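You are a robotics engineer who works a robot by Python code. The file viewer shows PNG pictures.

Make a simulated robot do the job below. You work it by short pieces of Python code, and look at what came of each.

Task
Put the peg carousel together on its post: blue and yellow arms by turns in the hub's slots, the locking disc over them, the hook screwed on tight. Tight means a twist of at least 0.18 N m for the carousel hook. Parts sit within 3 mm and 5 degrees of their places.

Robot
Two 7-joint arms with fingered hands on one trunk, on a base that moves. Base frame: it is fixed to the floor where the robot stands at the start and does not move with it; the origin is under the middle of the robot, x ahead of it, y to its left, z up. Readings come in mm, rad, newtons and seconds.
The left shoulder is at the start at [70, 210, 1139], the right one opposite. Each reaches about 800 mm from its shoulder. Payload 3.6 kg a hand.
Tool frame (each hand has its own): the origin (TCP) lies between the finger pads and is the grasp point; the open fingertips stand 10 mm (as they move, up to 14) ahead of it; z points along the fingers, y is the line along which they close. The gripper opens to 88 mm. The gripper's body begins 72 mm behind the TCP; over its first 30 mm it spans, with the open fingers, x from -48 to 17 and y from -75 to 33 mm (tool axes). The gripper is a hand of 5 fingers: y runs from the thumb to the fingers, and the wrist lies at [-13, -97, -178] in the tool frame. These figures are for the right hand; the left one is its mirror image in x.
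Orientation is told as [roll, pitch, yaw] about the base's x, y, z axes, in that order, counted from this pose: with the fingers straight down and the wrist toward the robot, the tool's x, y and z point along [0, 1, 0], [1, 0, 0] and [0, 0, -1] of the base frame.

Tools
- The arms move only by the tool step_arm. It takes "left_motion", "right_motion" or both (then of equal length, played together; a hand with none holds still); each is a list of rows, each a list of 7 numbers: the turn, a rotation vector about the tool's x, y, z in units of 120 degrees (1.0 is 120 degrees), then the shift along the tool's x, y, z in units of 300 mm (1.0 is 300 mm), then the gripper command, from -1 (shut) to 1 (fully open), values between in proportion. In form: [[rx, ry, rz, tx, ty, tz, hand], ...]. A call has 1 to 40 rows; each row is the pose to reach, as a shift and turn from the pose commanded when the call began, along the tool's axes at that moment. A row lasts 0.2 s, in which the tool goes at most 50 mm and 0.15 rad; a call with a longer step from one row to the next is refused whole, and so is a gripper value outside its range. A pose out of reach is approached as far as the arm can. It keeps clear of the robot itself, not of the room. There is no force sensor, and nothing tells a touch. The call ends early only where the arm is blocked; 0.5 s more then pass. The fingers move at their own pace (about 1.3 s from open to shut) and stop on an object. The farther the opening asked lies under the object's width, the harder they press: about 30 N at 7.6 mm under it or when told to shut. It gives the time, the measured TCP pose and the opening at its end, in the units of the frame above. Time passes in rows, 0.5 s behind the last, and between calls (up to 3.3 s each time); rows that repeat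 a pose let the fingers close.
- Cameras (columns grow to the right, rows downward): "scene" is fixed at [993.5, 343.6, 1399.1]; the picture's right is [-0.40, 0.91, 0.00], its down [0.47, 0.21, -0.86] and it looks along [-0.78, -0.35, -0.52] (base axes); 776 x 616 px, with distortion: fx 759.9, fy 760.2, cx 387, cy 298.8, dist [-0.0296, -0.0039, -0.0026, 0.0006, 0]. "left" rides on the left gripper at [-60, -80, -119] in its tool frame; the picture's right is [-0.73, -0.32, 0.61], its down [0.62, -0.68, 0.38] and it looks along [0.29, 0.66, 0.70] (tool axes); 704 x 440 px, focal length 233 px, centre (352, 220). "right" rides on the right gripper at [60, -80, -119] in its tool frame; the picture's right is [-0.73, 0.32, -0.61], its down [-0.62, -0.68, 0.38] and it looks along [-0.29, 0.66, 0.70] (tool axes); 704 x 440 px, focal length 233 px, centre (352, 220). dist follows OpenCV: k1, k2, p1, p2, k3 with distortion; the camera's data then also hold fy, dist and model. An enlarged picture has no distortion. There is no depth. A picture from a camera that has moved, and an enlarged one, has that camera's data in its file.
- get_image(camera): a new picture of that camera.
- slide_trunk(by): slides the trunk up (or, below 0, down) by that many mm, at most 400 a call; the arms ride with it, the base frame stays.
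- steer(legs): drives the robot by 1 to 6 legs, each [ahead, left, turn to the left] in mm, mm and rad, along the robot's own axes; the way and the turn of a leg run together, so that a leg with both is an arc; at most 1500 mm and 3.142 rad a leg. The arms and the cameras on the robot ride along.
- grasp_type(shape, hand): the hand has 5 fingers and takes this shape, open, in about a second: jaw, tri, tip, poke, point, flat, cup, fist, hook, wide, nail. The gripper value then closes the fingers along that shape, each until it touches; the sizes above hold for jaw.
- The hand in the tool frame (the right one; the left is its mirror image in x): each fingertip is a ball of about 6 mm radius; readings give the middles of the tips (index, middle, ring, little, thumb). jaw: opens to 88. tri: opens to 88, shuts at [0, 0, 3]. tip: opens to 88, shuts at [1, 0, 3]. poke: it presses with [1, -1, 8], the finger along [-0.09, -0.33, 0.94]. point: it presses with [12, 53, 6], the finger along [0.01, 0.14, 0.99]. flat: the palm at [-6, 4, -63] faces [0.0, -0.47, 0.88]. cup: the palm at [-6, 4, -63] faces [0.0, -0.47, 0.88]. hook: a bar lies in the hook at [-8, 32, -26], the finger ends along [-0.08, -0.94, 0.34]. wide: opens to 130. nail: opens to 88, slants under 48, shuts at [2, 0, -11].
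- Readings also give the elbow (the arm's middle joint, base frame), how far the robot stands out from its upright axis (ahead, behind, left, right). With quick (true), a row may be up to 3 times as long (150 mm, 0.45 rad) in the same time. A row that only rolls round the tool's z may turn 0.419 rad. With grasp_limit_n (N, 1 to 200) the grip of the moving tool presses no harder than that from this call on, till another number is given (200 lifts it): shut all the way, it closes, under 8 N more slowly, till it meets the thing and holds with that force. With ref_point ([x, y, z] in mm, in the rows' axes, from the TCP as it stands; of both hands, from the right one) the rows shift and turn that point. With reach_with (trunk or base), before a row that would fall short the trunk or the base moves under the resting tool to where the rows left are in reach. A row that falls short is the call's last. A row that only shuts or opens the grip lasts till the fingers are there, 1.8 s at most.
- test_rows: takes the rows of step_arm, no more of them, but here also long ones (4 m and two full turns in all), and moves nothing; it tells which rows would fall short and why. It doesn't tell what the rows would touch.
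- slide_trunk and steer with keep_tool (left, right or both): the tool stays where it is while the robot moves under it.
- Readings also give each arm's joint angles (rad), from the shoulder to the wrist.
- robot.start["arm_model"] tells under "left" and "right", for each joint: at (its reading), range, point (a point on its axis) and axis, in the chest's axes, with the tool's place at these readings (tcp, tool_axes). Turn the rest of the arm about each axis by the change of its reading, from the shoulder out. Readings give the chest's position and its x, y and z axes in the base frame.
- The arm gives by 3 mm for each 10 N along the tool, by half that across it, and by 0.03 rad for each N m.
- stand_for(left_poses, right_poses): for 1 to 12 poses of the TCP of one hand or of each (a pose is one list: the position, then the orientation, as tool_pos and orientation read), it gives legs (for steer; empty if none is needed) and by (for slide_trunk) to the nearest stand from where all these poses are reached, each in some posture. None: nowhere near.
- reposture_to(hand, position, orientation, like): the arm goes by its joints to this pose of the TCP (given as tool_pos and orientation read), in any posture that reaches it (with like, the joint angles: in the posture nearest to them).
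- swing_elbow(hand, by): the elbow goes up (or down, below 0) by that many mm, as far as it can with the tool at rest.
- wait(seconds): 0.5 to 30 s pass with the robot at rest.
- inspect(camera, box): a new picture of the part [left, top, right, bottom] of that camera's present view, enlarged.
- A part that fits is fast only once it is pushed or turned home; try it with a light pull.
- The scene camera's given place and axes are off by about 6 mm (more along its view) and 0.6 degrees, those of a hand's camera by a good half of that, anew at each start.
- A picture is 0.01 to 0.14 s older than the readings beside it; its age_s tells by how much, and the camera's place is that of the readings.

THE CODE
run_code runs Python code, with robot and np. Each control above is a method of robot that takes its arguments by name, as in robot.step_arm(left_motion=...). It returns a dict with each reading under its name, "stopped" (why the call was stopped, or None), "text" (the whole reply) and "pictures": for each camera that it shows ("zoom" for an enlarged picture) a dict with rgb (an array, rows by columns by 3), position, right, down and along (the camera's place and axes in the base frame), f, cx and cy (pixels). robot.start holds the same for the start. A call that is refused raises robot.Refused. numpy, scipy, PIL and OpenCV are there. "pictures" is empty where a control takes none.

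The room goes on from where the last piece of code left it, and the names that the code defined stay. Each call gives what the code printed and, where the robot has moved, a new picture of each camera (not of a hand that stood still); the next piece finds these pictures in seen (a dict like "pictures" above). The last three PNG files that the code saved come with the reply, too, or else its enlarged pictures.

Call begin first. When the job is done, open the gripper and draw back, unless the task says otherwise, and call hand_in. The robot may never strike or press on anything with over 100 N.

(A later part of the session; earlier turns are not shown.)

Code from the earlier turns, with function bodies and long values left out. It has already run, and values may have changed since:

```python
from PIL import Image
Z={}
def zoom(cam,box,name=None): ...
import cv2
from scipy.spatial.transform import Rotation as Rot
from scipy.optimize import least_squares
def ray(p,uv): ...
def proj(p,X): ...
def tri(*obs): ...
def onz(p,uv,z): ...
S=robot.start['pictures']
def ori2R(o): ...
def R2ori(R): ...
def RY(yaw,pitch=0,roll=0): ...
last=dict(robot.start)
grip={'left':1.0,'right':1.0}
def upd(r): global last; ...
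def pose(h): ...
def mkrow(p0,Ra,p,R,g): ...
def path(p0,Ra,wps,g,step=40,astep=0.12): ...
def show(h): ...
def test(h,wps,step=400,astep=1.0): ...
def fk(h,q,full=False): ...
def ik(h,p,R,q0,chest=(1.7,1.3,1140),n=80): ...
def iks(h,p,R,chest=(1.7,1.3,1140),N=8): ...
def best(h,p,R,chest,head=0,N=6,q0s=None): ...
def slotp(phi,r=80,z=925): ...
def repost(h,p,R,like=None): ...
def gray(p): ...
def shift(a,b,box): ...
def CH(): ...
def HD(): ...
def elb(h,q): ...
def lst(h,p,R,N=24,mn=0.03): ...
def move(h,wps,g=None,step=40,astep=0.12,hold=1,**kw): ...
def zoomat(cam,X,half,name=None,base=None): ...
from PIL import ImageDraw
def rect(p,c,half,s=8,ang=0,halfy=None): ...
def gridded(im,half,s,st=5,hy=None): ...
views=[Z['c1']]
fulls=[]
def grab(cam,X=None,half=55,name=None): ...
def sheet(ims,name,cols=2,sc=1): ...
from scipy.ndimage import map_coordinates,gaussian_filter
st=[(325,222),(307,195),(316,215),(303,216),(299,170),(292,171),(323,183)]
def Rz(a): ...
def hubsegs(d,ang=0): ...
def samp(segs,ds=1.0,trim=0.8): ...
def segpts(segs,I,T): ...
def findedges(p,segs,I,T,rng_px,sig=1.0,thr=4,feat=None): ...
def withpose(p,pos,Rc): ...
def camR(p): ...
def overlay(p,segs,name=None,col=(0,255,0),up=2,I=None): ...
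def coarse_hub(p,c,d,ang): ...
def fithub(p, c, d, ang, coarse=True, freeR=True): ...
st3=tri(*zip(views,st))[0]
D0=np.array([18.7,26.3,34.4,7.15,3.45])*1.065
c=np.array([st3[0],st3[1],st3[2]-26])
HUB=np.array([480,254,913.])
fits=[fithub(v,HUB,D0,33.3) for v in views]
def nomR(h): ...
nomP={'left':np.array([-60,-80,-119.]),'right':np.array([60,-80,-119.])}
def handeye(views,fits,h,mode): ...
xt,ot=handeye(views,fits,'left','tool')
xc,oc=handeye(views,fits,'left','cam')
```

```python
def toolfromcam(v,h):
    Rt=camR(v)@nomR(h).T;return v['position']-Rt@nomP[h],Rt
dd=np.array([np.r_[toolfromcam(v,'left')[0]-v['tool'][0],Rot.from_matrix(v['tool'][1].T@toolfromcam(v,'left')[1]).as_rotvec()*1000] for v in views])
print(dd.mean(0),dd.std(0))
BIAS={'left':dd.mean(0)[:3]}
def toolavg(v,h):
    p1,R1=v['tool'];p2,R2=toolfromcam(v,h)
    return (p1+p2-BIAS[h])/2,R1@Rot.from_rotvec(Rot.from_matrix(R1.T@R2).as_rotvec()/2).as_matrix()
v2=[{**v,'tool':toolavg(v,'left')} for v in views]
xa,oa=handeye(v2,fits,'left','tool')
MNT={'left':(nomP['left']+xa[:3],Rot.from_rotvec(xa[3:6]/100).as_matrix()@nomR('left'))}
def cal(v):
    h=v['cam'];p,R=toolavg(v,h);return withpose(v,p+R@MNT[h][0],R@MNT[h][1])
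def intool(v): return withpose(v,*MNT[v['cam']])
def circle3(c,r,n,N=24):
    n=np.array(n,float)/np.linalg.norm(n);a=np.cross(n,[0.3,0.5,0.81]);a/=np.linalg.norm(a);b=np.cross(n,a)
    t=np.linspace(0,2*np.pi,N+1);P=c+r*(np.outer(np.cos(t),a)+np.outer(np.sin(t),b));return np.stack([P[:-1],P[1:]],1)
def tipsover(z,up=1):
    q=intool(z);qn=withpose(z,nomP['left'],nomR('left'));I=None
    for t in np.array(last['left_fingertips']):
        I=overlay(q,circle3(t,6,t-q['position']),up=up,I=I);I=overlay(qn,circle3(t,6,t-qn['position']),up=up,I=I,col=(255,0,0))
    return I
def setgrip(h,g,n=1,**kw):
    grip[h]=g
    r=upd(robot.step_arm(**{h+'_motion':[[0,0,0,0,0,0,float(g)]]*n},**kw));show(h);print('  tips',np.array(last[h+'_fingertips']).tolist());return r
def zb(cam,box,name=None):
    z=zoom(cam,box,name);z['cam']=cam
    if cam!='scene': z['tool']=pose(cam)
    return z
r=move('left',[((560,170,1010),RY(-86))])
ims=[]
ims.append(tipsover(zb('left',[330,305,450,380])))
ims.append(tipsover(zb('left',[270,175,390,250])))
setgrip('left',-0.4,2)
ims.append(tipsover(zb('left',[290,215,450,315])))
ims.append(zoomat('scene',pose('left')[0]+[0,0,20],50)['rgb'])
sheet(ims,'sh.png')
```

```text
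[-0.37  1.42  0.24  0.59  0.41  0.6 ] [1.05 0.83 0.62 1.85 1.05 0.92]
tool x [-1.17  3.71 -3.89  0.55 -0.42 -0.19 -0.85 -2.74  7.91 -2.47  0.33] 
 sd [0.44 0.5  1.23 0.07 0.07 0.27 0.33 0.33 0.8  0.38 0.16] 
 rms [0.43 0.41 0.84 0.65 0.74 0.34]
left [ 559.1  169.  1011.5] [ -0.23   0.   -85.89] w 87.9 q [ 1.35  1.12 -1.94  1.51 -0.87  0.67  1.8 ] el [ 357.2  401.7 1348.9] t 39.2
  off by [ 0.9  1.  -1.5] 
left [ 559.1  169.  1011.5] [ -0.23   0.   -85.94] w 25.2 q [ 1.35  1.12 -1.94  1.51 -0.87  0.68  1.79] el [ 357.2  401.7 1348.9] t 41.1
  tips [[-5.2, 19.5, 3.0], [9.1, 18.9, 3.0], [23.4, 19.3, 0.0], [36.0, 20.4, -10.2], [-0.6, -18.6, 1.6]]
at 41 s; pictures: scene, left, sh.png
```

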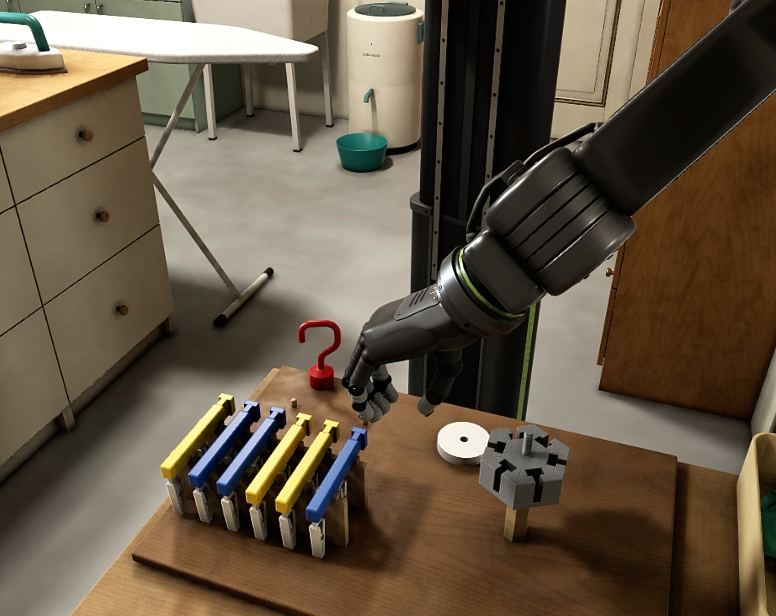

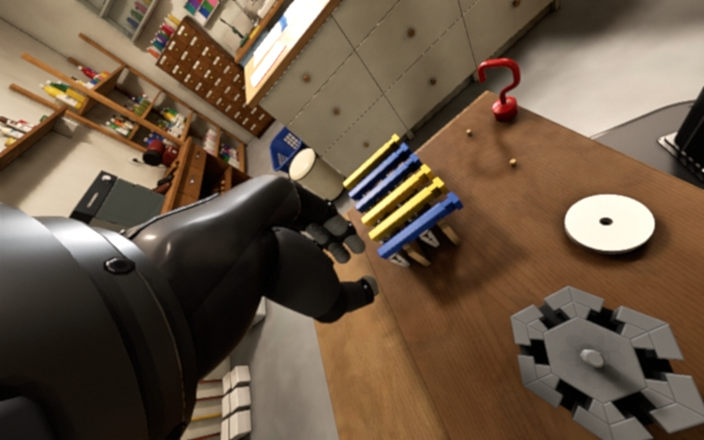

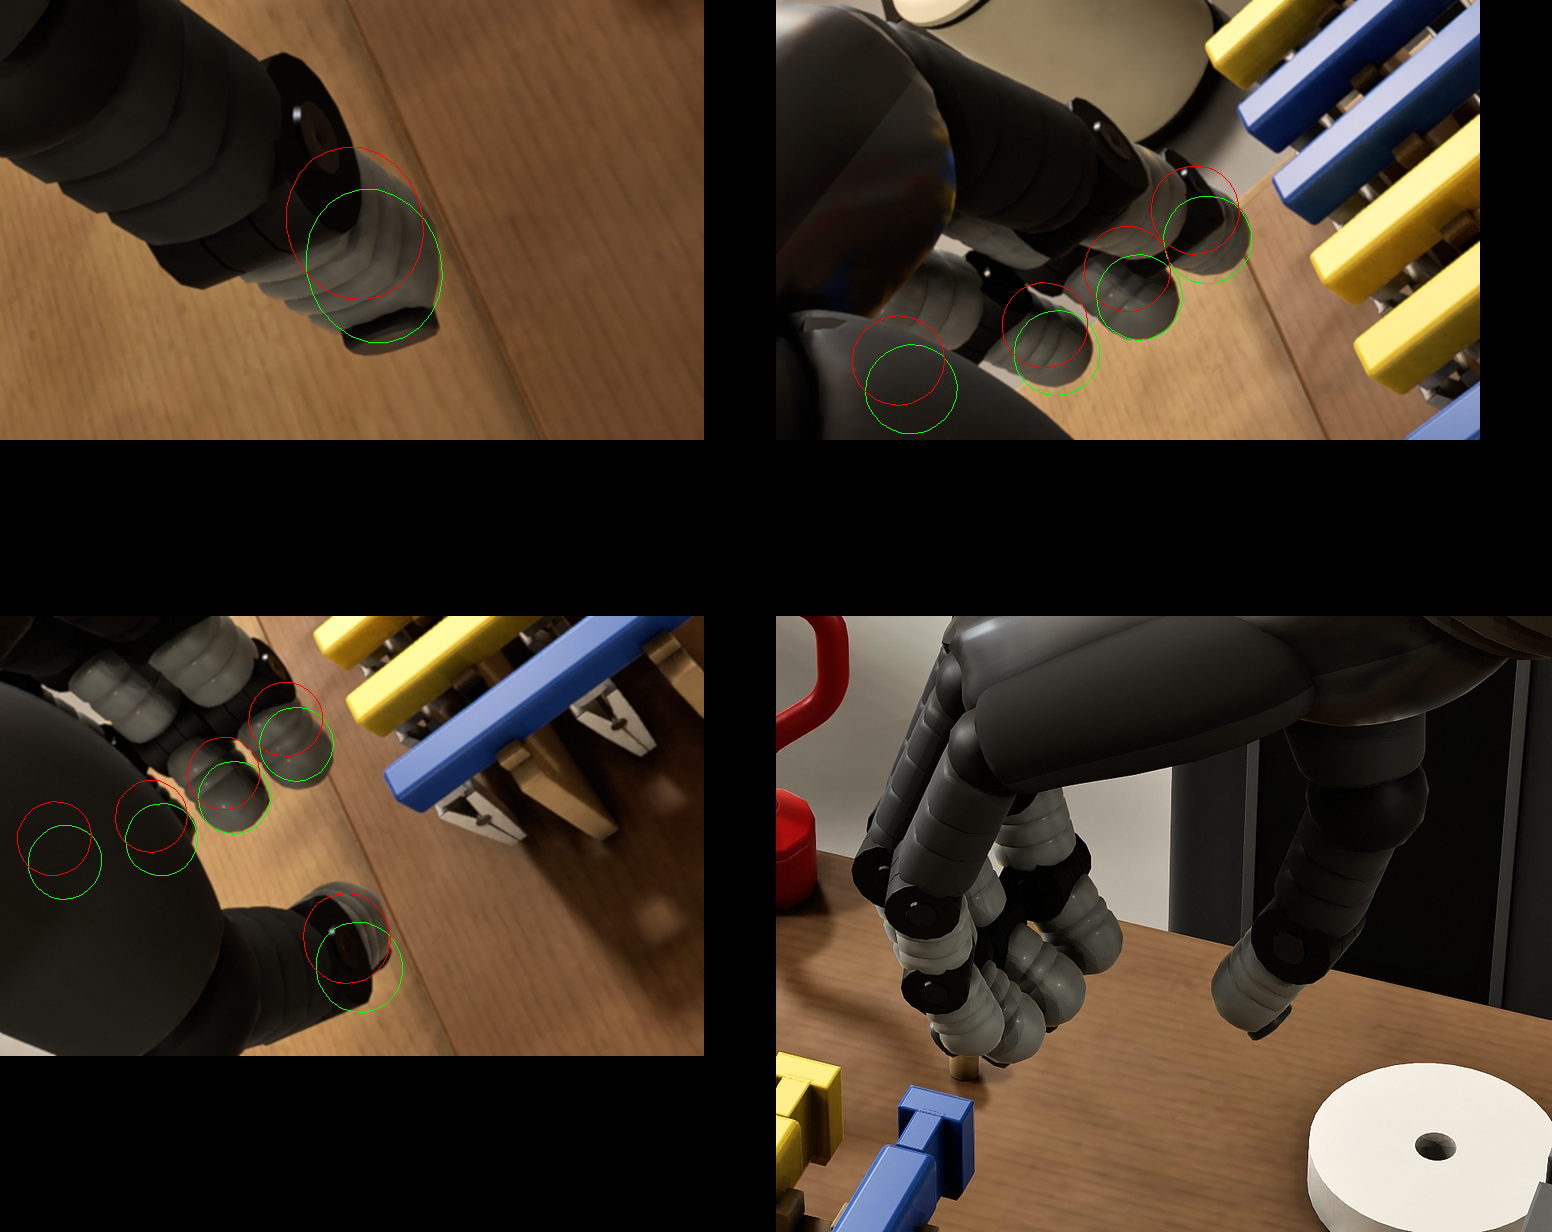

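```python
HUB=HUB+xa[6:9];HANG=33.3+xa[10];D0=D0*(1+xa[9]/100);print(HUB,HANG,D0)
upd(robot.wait(seconds=0.5));print(last['left_gripper_width'],last['left_fingertips'])
setgrip('left',1)
rv=[]
for yaw,P in [(-86,(560,110,965)),(-86,(590,20,965)),(-45,(530,110,965)),(-120,(560,20,965))]:
    move('left',[(P,RY(yaw))],hold=3)
    f=robot.get_image(camera='left')['pictures']['left'];f['cam']='left';f['tool']=pose('left');rv.append(f)
    f['z']=[zoomat('left',X,40,base=f) for X in [(495,70,888),(495,-30,888)]]
sheet([f['rgb'] for f in rv],'sh.png')
sheet([z['rgb'] for f in rv for z in f['z']],'sh2.png')
```

```text
[479.15 251.26 920.91] 33.631948334617306 [19.42 27.32 35.73  7.43  3.58]
26.3 [[-5.2, 19.5, 3.0], [9.1, 18.9, 3.0], [23.4, 19.3, 0.0], [36.0, 20.4, -10.2], [0.4, -20.5, 2.8]]
left [ 559.1  169.  1011.5] [ -0.23   0.   -85.94] w 87.9 q [ 1.35  1.12 -1.94  1.51 -0.87  0.68  1.79] el [ 357.2  401.7 1348.9] t 42.9
  tips [[-5.1, 49.0, 1.6], [9.4, 50.3, 4.2], [23.2, 49.2, 1.2], [35.8, 46.7, -14.9], [0.2, -50.6, 0.8]]
left [559.7 111.9 964.2] [  0.11   0.11 -86.  ] w 87.8 q [ 1.26  0.94 -1.95  1.42 -0.88  0.55  1.84] el [ 388.6  357.4 1321.7] t 44.0
  off by [ 0.3 -1.9  0.8] 
left [591.4  19.2 964.9] [  0.11   0.11 -86.  ] w 87.8 q [ 1.3   0.66 -1.98  1.23 -0.84  0.53  1.94] el [ 421.4  283.9 1315.2] t 46.3
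left [530.2 108.9 965. ] [ -0.23  -0.11 -44.92] w 87.8 q [ 1.58  0.9  -2.51  1.82 -0.01 -0.33  1.7 ] el [ 399.8  354.  1376.6] t 48.3
left [557.7  22.6 964.8] [  -0.23    0.29 -120.03] w 87.8 q [ 1.4   0.51 -2.22  1.07 -0.47  0.87  1.26] el [ 439.2  238.6 1329.4] t 51.3
  off by [ 2.3 -2.6  0.2]
at 51 s; pictures: scene, left, sh.png, sh2.png
```

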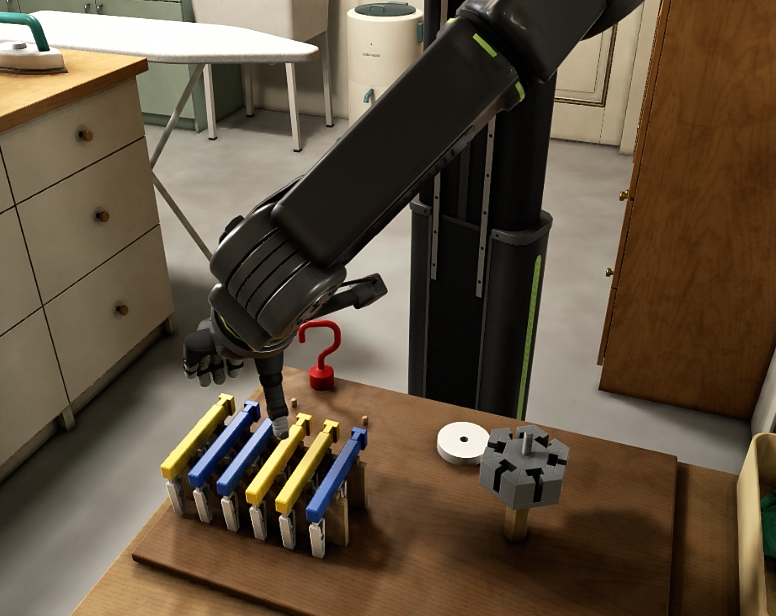

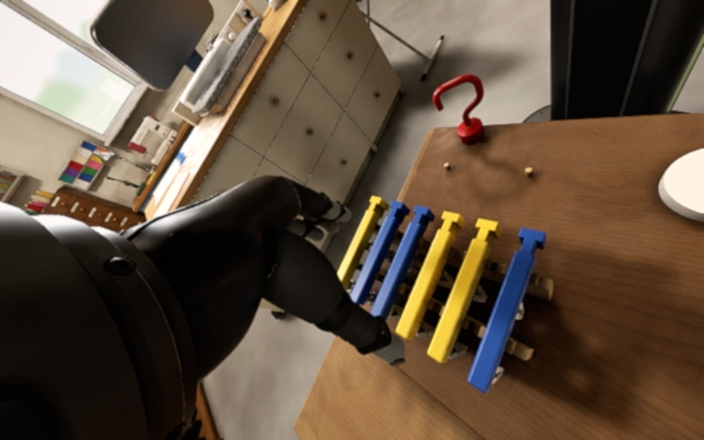

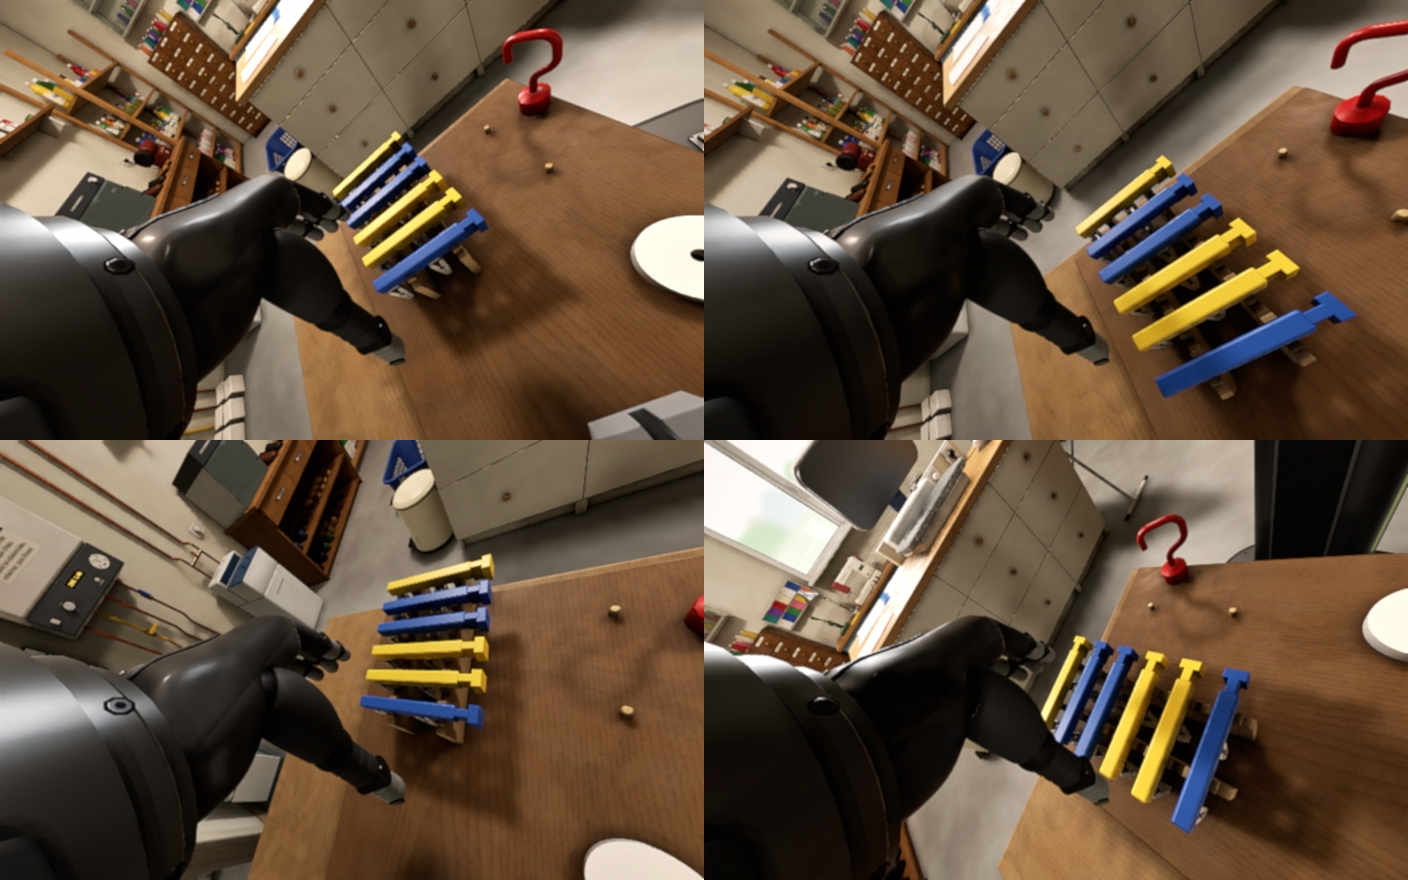

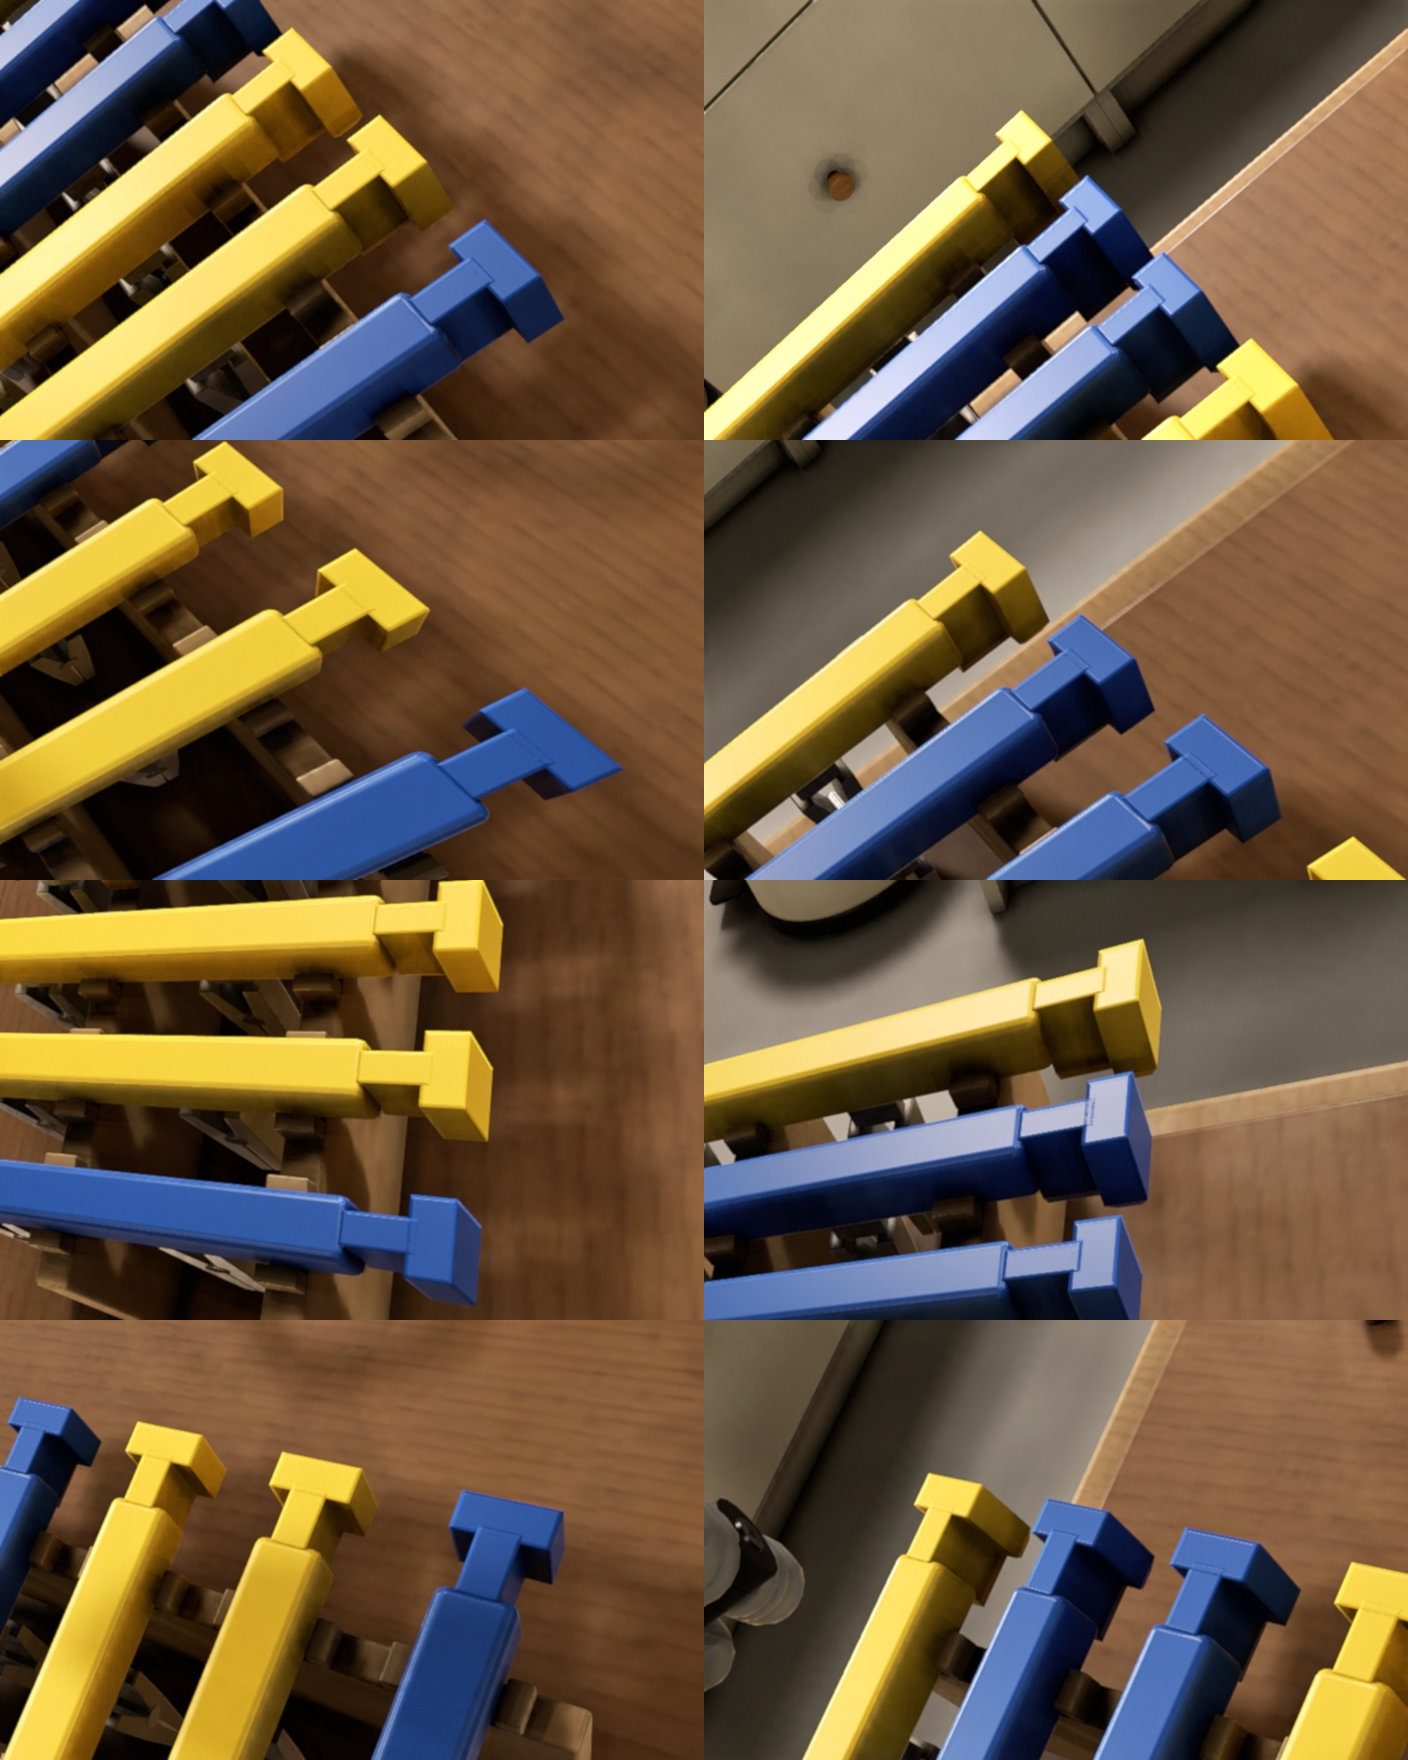

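```python
zc=[[cal(z) for z in f['z']] for f in rv];fc=[cal(f) for f in rv]
pts={'bm':[(485,220),(526,248),(458,319),(462,171)],'bp':[(540,277),(622,329),(451,403),(562,191)],'fm':[(450,245),(481,271),(412,315),(449,208)],'fp':[(505,300),(575,349),(406,399),(549,228)]}
TT={}
for k,v in pts.items():
    TT[k],e=tri(*[(zc[i][0],v[i]) for i in range(4)]);print(k,TT[k],e)
print('bot bp',tri((zc[0][0],(563,318)),(zc[2][0],(476,425))))
T5,e=tri(*[(zc[i][1],uv) for i,uv in enumerate([(317,111),(277,91),(438,60),(225,153)])]);print('T5',T5,e)
dw1,e=tri((fc[0],(487,128)),(fc[1],(579,151)),(fc[2],(614,168)),(fc[3],(447,165)));print('dowel1',dw1,e)
dw2,e=tri((fc[0],(549,167)),(fc[2],(625,270)),(fc[3],(529,170)));print('dowel2',dw2,e)
bc,e=tri((fc[0],(507,80)),(fc[1],(592,87)),(fc[3],(434,129)));print('board corner',bc,e)
print('tip0',tri((fc[0],(374,282)),(fc[1],(452,377)),(fc[2],(363,255)),(fc[3],(469,380))))
z=(TT['bm'][2]+TT['fp'][2])/2
gridded(rect(fc[1],[535,20,z],85,6,3.6),85,6,10).save('r1.png')
gridded(rect(zc[1][0],[495,56,z],25,16,3.6),25,16,5).save('r2.png')
Z['hub0']['cam']='scene'
sf=fithub(Z['hub0'],HUB,D0,HANG);print(sf['position']-Z['hub0']['position'],np.degrees(Rot.from_matrix(camR(sf)@camR(Z['hub0']).T).as_rotvec()),sf['rms'])
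```

```text
bm [476.97  79.48 890.06] [0.5, 0.3, 0.8, 0.4]
bp [476.21  93.42 890.23] [0.5, 0.5, 0.7, 0.5]
fm [483.99  80.01 889.99] [0.6, 0.4, 0.7, 0.4]
fp [482.77  93.91 890.33] [0.5, 0.5, 0.5, 0.4]
bot bp (array([476.11,  93.07, 870.3 ]), [0.5, 0.5])
T5 [486.54 -69.04 890.18] [0.6, 0.4, 0.5, 0.4]
dowel1 [398.64 -37.68 826.19] [1.1, 0.2, 1.8, 0.9]
dowel2 [393.41  51.85 826.93] [1.1, 1.3, 0.6]
board corner [ 329.27 -100.64  806.54] [0.4, 2.5, 2.7]
tip0 (array([590.19,  87.75, 887.98]), [0.6, 0.7, 1.2, 1.3])
[ -5.98  -3.   -11.4 ] [ 0.2  -0.24  0.03] 0.0607184303848404
at 51 s; pictures: r1.png, r2.png
```

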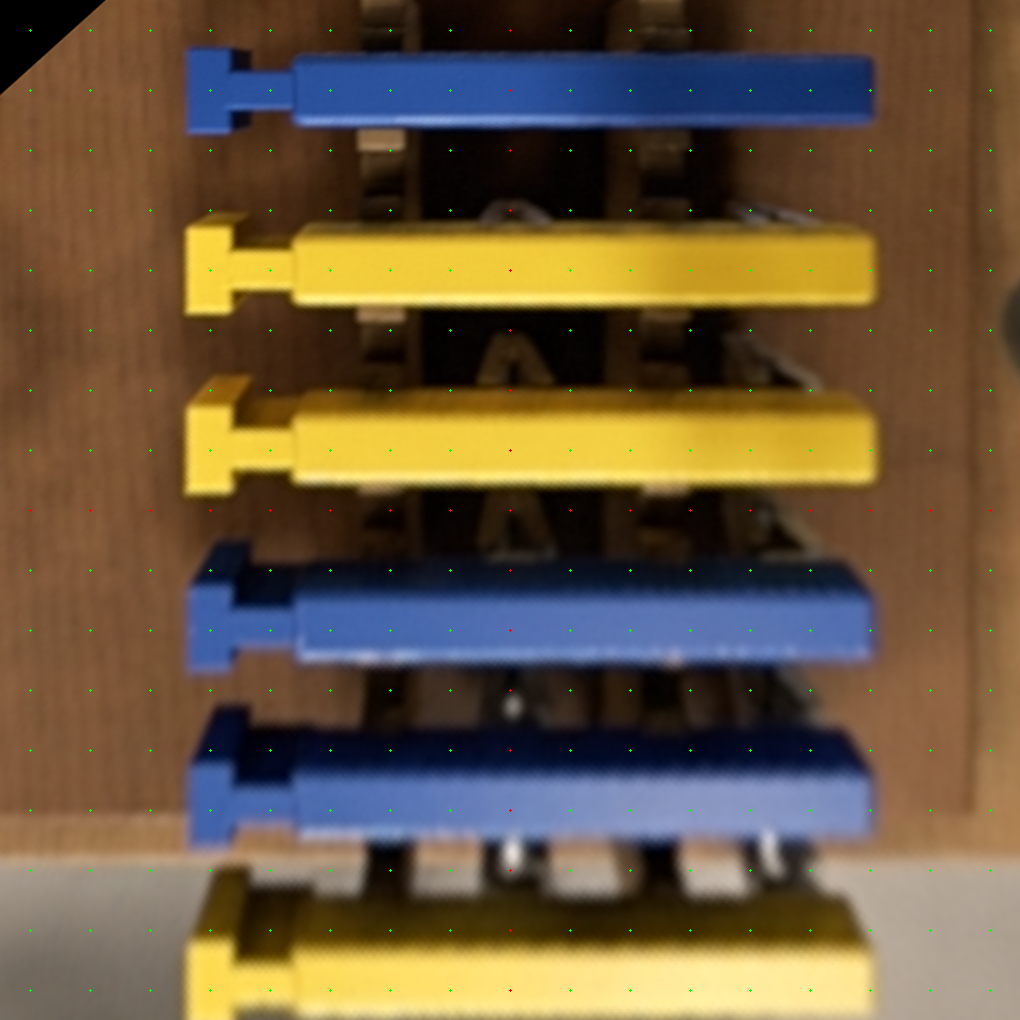

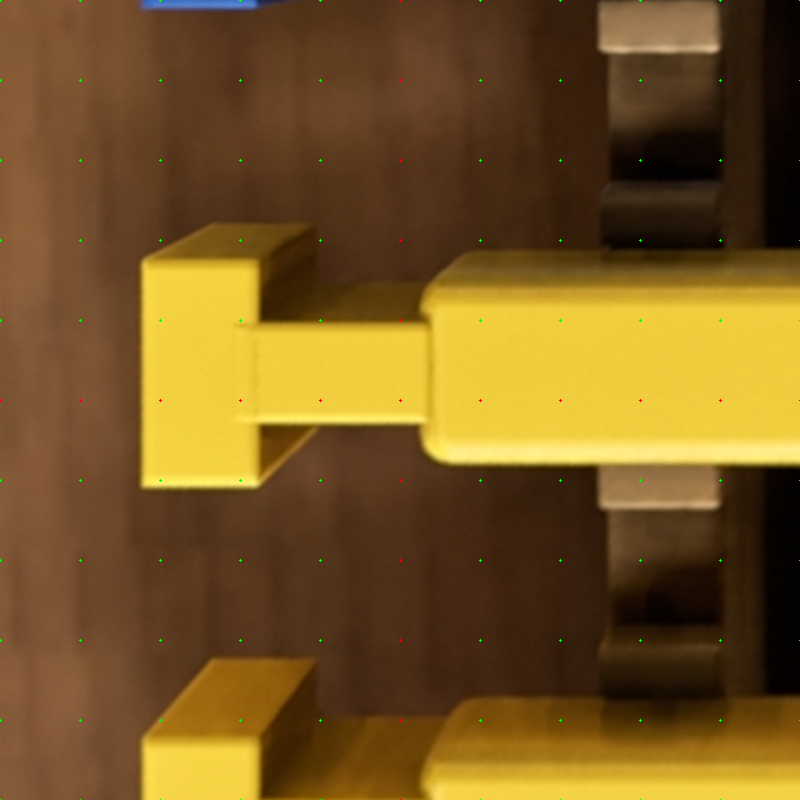

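```python
move('left',[((560,170,1020),RY(-80))])
ims=[]
for sh in ['tri','tip','jaw']:
    r=upd(robot.grasp_type(shape=sh,hand='left'));grip['left']=1;print(sh,last['left_fingertips'])
    setgrip('left',-0.6,5)
    ims.append(zoomat('scene',pose('left')[0]+[0,0,25],60)['rgb'])
    setgrip('left',-0.73,3)
sheet(ims,'sh.png',3,0.8)
```

```text
left [ 560.8  168.3 1018.2] [ -0.11  -0.23 -79.98] w 87.8 q [ 1.56  1.1  -2.23  1.57 -0.73  0.53  1.81] el [ 364.1  397.8 1375.9] t 53.0
  off by [-0.8  1.7  1.8] 
tri [[-7.4, 49.0, 2.2], [7.4, 50.4, 4.4], [21.6, -6.3, -42.8], [30.8, -7.9, -47.7], [0.2, -50.6, 0.8]]
left [ 560.5  168.4 1018.6] [ -0.11  -0.17 -80.1 ] w 16.0 q [ 1.57  1.1  -2.23  1.57 -0.73  0.53  1.81] el [ 364.1  397.8 1375.9] t 56.3
  tips [[-7.8, 14.9, 3.1], [7.2, 13.8, 4.2], [20.6, -5.5, -45.4], [29.7, -5.6, -52.3], [0.2, -14.2, 2.9]]
left [ 560.5  168.3 1018.6] [ -0.11  -0.17 -80.1 ] w 12.8 q [ 1.57  1.1  -2.23  1.57 -0.73  0.53  1.81] el [ 364.1  397.8 1375.9] t 57.9
  tips [[-7.4, 11.5, 3.0], [7.0, 11.6, 2.7], [21.7, -5.3, -47.8], [31.7, -6.7, -52.4], [-0.7, -12.6, 2.3]]
tip [[-1.1, 49.6, 2.0], [6.2, -3.1, -37.7], [21.7, -5.3, -47.8], [31.7, -6.7, -52.4], [-0.1, -48.7, 2.1]]
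left [ 560.5  168.4 1018.6] [ -0.11  -0.17 -80.1 ] w 17.0 q [ 1.57  1.1  -2.23  1.57 -0.73  0.53  1.81] el [ 364.1  397.8 1375.9] t 61.4
  tips [[0.6, 15.6, 3.0], [7.4, -3.6, -39.5], [20.7, -5.7, -46.1], [31.7, -6.7, -52.4], [-0.4, -15.5, 3.3]]
left [ 560.5  168.4 1018.6] [ -0.11  -0.17 -80.1 ] w 11.5 q [ 1.57  1.1  -2.23  1.57 -0.73  0.53  1.81] el [ 364.1  397.8 1375.9] t 62.6
  tips [[-0.2, 12.3, 2.7], [7.3, -2.8, -40.3], [21.9, -5.3, -47.6], [31.7, -6.7, -52.4], [0.1, -11.9, 2.9]]
jaw [[-3.7, 48.4, 3.1], [9.1, 43.3, 3.3], [23.7, 43.6, 2.0], [36.3, 37.9, -11.9], [-1.0, -49.5, 1.4]]
left [ 560.5  168.4 1018.6] [ -0.11  -0.17 -80.1 ] w 19.1 q [ 1.57  1.1  -2.23  1.57 -0.73  0.53  1.81] el [ 364.1  397.8 1375.9] t 66.0
  tips [[-5.4, 15.6, 2.3], [9.0, 13.0, 2.7], [22.7, 13.9, 0.2], [36.0, 17.1, -10.2], [0.1, -16.1, 2.5]]
left [ 560.5  168.3 1018.6] [ -0.11  -0.17 -80.1 ] w 12.5 q [ 1.57  1.1  -2.23  1.57 -0.73  0.53  1.81] el [ 364.1  397.8 1375.9] t 67.4
  tips [[-5.0, 11.8, 3.1], [9.3, 12.2, 2.9], [23.5, 11.9, -0.5], [36.4, 14.4, -10.0], [-0.6, -11.7, 1.9]]
at 67 s; pictures: scene, left, sh.png
```

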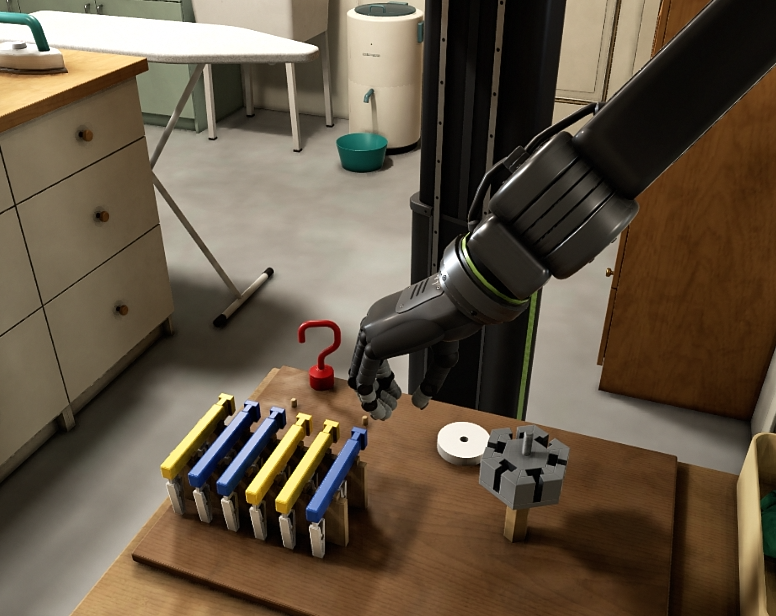

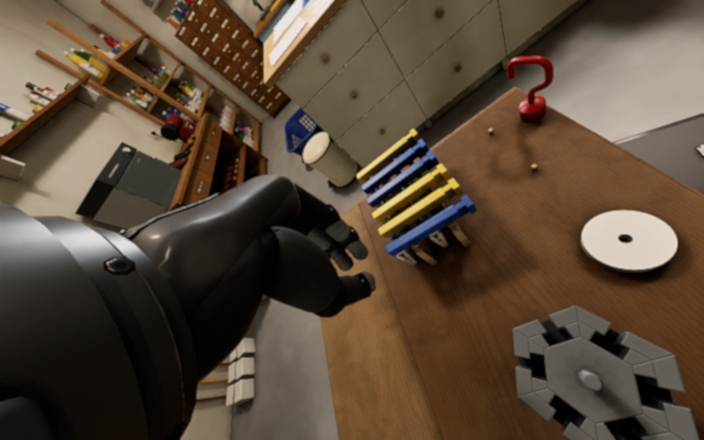

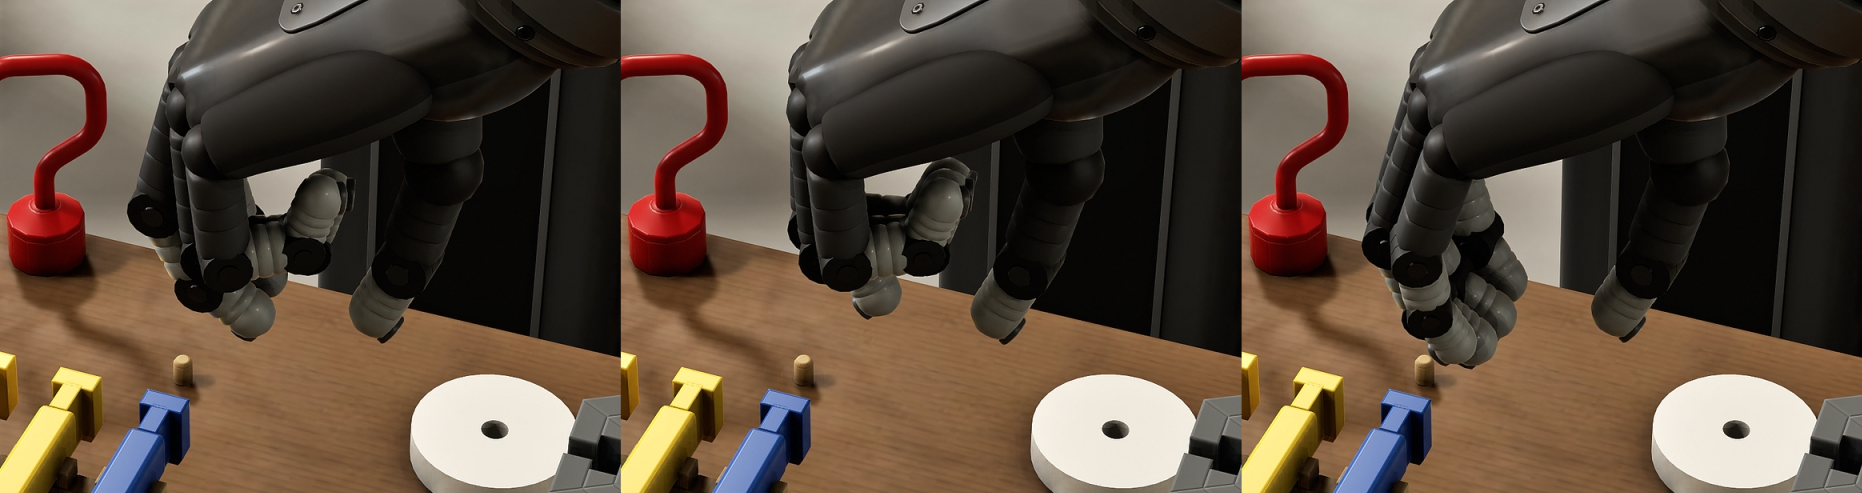

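```python
# scene camera calibration from hub edges + points
sz=[zb('scene',[465,410,595,513]),zb('scene',[275,405,405,508]),zb('scene',[275,470,405,573]),zb('scene',[155,385,285,488])]
sheet([z['rgb'] for z in sz],'sh.png')
AD=dict(hl=7.1,hw=7.05,hh=20.0,nl=17.6,nw=3.1,nh=20.0,L=114.5,bw=6.0,bh=14.0)
def armboxes(d): return [((0,-d['hw'],-d['hh']),(d['hl'],d['hw'],0)),((d['hl'],-d['nw'],-d['nh']),(d['nl'],d['nw'],0)),((d['nl'],-d['bw'],-d['bh']),(d['L'],d['bw'],0))]
def boxsegs(b):
    lo,hi=np.array(b,float);L=[]
    for ax in range(3):
        o=[i for i in range(3) if i!=ax]
        for a in (0,1):
            for c in (0,1):
                A=lo.copy();A[o[0]]=(lo,hi)[a][o[0]];A[o[1]]=(lo,hi)[c][o[1]];B=A.copy();B[ax]=hi[ax];L.append([A,B])
    return L
def armsegs(d): return np.array([s for b in armboxes(d) for s in boxsegs(b)])
def hidden(X,o,boxes,eps=0.05):
    D=o-X;D=np.where(np.abs(D)<1e-9,1e-9,D);h=np.zeros(len(X),bool)
    for lo,hi in boxes:
        t1=(np.array(lo)+eps-X)/D;t2=(np.array(hi)-eps-X)/D
        tn=np.minimum(t1,t2).max(1);tf=np.maximum(t1,t2).min(1);h|=(tf>np.maximum(tn,0))&(tn<1)
    return h
def xf(T,X): return X@T[1].T+T[0]
def ixf(T,X): return (X-T[0])@T[1]
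def drawarm(p,T,d=None,I=None,up=1,col=(0,255,0)):
    d=d or AD;S_=armsegs(d);ii,tt=samp(S_,0.7,0);X=segpts(S_,ii,tt);X=X[~hidden(X,ixf(T,p['position']),armboxes(d))]
    I=I or Image.fromarray(cv2.resize(p['rgb'],None,fx=up,fy=up,interpolation=cv2.INTER_CUBIC));dr=ImageDraw.Draw(I)
    for u,v in proj(p,xf(T,X))*up: dr.point([int(u),int(v)],fill=col)
    return I
```

```text
at 67 s; pictures: sh.png
```

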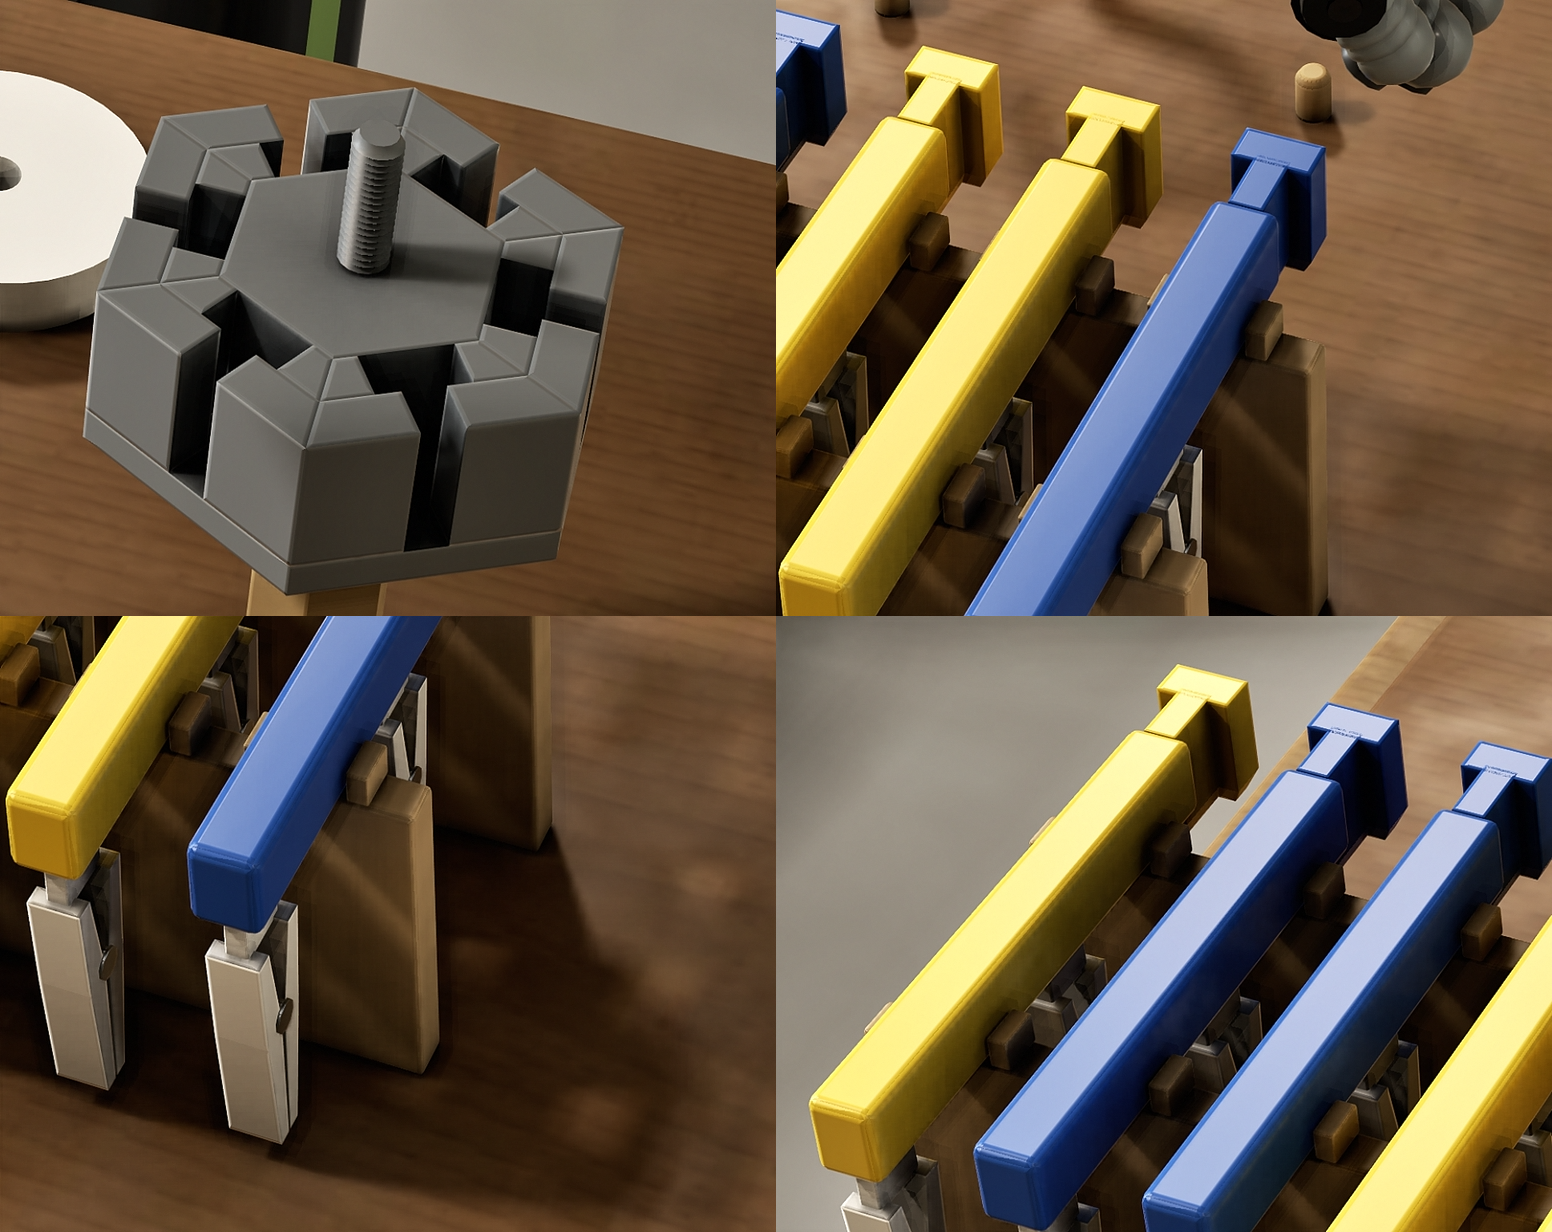

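```python
s0=fithub(sz[0],HUB,D0,HANG)
I_,T_,m_,n_,ok_=s0['edges'];Xh=segpts(hubsegs(D0,HANG)+HUB,I_,T_)
obs=[(sz[1],(470,128),TT['bm']),(sz[1],(550,147),TT['bp']),(sz[1],(455,154),TT['fm']),(sz[1],(535,172),TT['fp']),(sz[3],(400,48),T5)]
def mk(x,p): return withpose(p,S['scene']['position']+x[:3],Rot.from_rotvec(x[3:]/100).as_matrix()@camR(S['scene']))
def res(x):
    e=((proj(mk(x,sz[0]),Xh)-m_)*n_).sum(1)[ok_]
    return np.r_[e,np.concatenate([(proj(mk(x,p),X)[0]-uv)*1.5 for p,uv,X in obs])]
r=least_squares(res,np.zeros(6),loss='soft_l1',f_scale=1);print(r.x,r.fun[-10:]/1.5,np.median(np.abs(r.fun)))
SC=(mk(r.x,sz[0])['position'],camR(mk(r.x,sz[0])))
def cal(v):
    h=v['cam']
    if h=='scene': return withpose(v,*SC)
    p,R=toolavg(v,h);return withpose(v,p+R@MNT[h][0],R@MNT[h][1])
RAD=[0.35,0.35,1.5]
def armpts(d,o,xmax=200,xmin=-1,ds=0.8):
    # visible edge points in the arm frame, for a camera at o: points, directions, outward normals, silhouette flag
    P=[];Dv=[];N=[];Sil=[];B=armboxes(d);E=np.eye(3)
    for bi,(lo,hi) in enumerate(B):
        r=RAD[bi];lo=np.array(lo)+r;hi=np.array(hi)-r
        for ax in range(3):
            if bi==1 and ax!=0: continue
            oo=[i for i in range(3) if i!=ax]
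            for a in (0,1):
                for c in (0,1):
                    A=lo.copy();A[oo[0]]=(lo,hi)[a][oo[0]];A[oo[1]]=(lo,hi)[c][oo[1]];l=hi[ax]-lo[ax]
                    n=max(2,int((l-1)/(ds if l<50 else ds*2.5)));t=0.5+(np.arange(n)+.5)/n*(l-1);X=A+np.outer(t,E[ax])
                    n1=E[oo[0]]*(2*a-1);n2=E[oo[1]]*(2*c-1);v=o-X;v/=np.linalg.norm(v,axis=1)[:,None]
                    f1=v@n1;f2=v@n2;sil=(f1>0)!=(f2>0);inte=(f1>0.2)&(f2>0.2)&(bi<2)
                    nn=np.cross(E[ax],v);nn/=np.linalg.norm(nn,axis=1)[:,None];nn*=np.sign(nn@(n1+n2))[:,None]
                    nn[~sil]=(n1+n2)/np.sqrt(2);X=X+r*nn
                    k=(sil|inte)&~hidden(X,o,[b for j,b in enumerate(B) if j!=bi],-0.4)&(X[:,0]<xmax)&(X[:,0]>xmin)
                    P.append(X[k]);Dv.append(np.tile(E[ax],(k.sum(),1)));N.append(nn[k]);Sil.append(sil[k])
    return np.vstack(P),np.vstack(Dv),np.vstack(N),np.concatenate(Sil)
def colmask(rgb,col):
    f=cv2.GaussianBlur(rgb,(0,0),1).astype(float);r,g,b=f[...,0],f[...,1],f[...,2]
    if col=='b': return (b>1.25*r+6)&(b>g+4)
    if col=='y': return (g>0.6*r)&(b<0.5*g+0.45*np.maximum(g-190,0)*2)&(r>45)&((g>0.74*r)|(b<0.25*g))
    if col=='r': return (r>2.2*g)&(r>40)
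def at(M,uv):
    H,W=M.shape[:2];return M[np.clip(uv[:,1].astype(int),0,H-1),np.clip(uv[:,0].astype(int),0,W-1)]
def armedges(p,T,d,col,rg,**kw):
    X,Dv,N,Sil=armpts(d,ixf(T,p['position']),**kw);Xw=xf(T,X);segs=np.stack([Xw,xf(T,X+Dv)],1)
    pxmm=p['f']/((Xw[0]-p['position'])@p['along'])
    m,n,ok=findedges(p,segs,np.arange(len(X)),np.zeros(len(X)),max(2,rg*pxmm),thr=3)
    if 'mask'+col not in p: p['mask'+col]=colmask(p['rgb'],col)
    M=p['mask'+col];s=np.sign(((proj(p,xf(T,X+N))-proj(p,Xw))*n).sum(1))[:,None];w=max(2.5,0.7*pxmm)
    ins=at(M,m-n*s*w);out=at(M,m+n*s*w)
    ok&=np.where(Sil,ins,ins&out)
    wt=np.where(Sil&~out,1,0.5)
    return X,N,m,n,ok,wt
def fitarm(ps,T,col,d=None,rgs=(2,1.5,1,0.7,0.6),prior=(0.02,)*3+(0.02,)*3,piv=(4,0,-10),**kw):
    d=d or AD;T0=T;piv=np.array(piv,float);pr=np.array(prior)
    for rg in rgs:
        Es=[armedges(p,T,d,col,rg,**kw) for p in ps];Tc=T
        def mk(x):
            R=Tc[1]@Rot.from_rotvec(x[3:]/100).as_matrix();return (xf(Tc,piv+x[:3])-R@piv,R)
        sc=[p['f']/((T[0]-p['position'])@p['along']) for p in ps]
        def res(x):
            Tn=mk(x)
            e=[(((proj(p,xf(Tn,X))-m)*n).sum(1)*wt)[ok]/s for p,s,(X,N,m,n,ok,wt) in zip(ps,sc,Es)]
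            return np.r_[np.concatenate(e),np.r_[ixf(T0,xf(Tn,piv))-piv,Rot.from_matrix(T0[1].T@Tn[1]).as_rotvec()*100]*pr]
        r=least_squares(res,np.zeros(6),loss='cauchy',f_scale=max(0.12,rg/5));T=mk(r.x)
    return T,dict(n=[int(E[4].sum()) for E in Es],med=round(float(np.median(np.abs(r.fun))),3),Es=Es)
def drawfit(p,T,E=None,up=1,I=None):
    I=I or Image.fromarray(cv2.resize(p['rgb'],None,fx=up,fy=up,interpolation=cv2.INTER_CUBIC));dr=ImageDraw.Draw(I)
    X=armpts(AD,ixf(T,p['position']),ds=0.3)[0]
    for u,v in proj(p,xf(T,X))*up: dr.point([int(u),int(v)],fill=(0,255,0))
    if E is not None:
        for u,v in E[2][E[4]]*up: dr.point([int(u),int(v)],fill=(255,0,0))
    return I
szc=[cal(z) for z in sz]
T0=((TT['bm']+TT['bp'])/2,Rz(3.6))
ps=[szc[1],szc[2]]+[zc[i][0] for i in range(4)]
T,info=fitarm(ps,T0,'b');print(T[0],Rot.from_matrix(T[1]).as_euler('xyz',degrees=True),info['n'],info['med'])
sheet([drawfit(p,T,E) for p,E in zip(ps,info['Es'])][:4],'sh.png')
```

```text
[-5.4  -3.19 -8.88  0.42 -0.63  0.02] [ 0.53 -0.23 -1.81 -0.13 -0.21  0.85 -1.03 -0.32  3.18  2.65] 0.4588503724446576
[476.12  86.53 890.08] [0.76 0.92 3.41] [201, 74, 125, 86, 106, 91] 0.126
at 67 s; pictures: sh.png
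```

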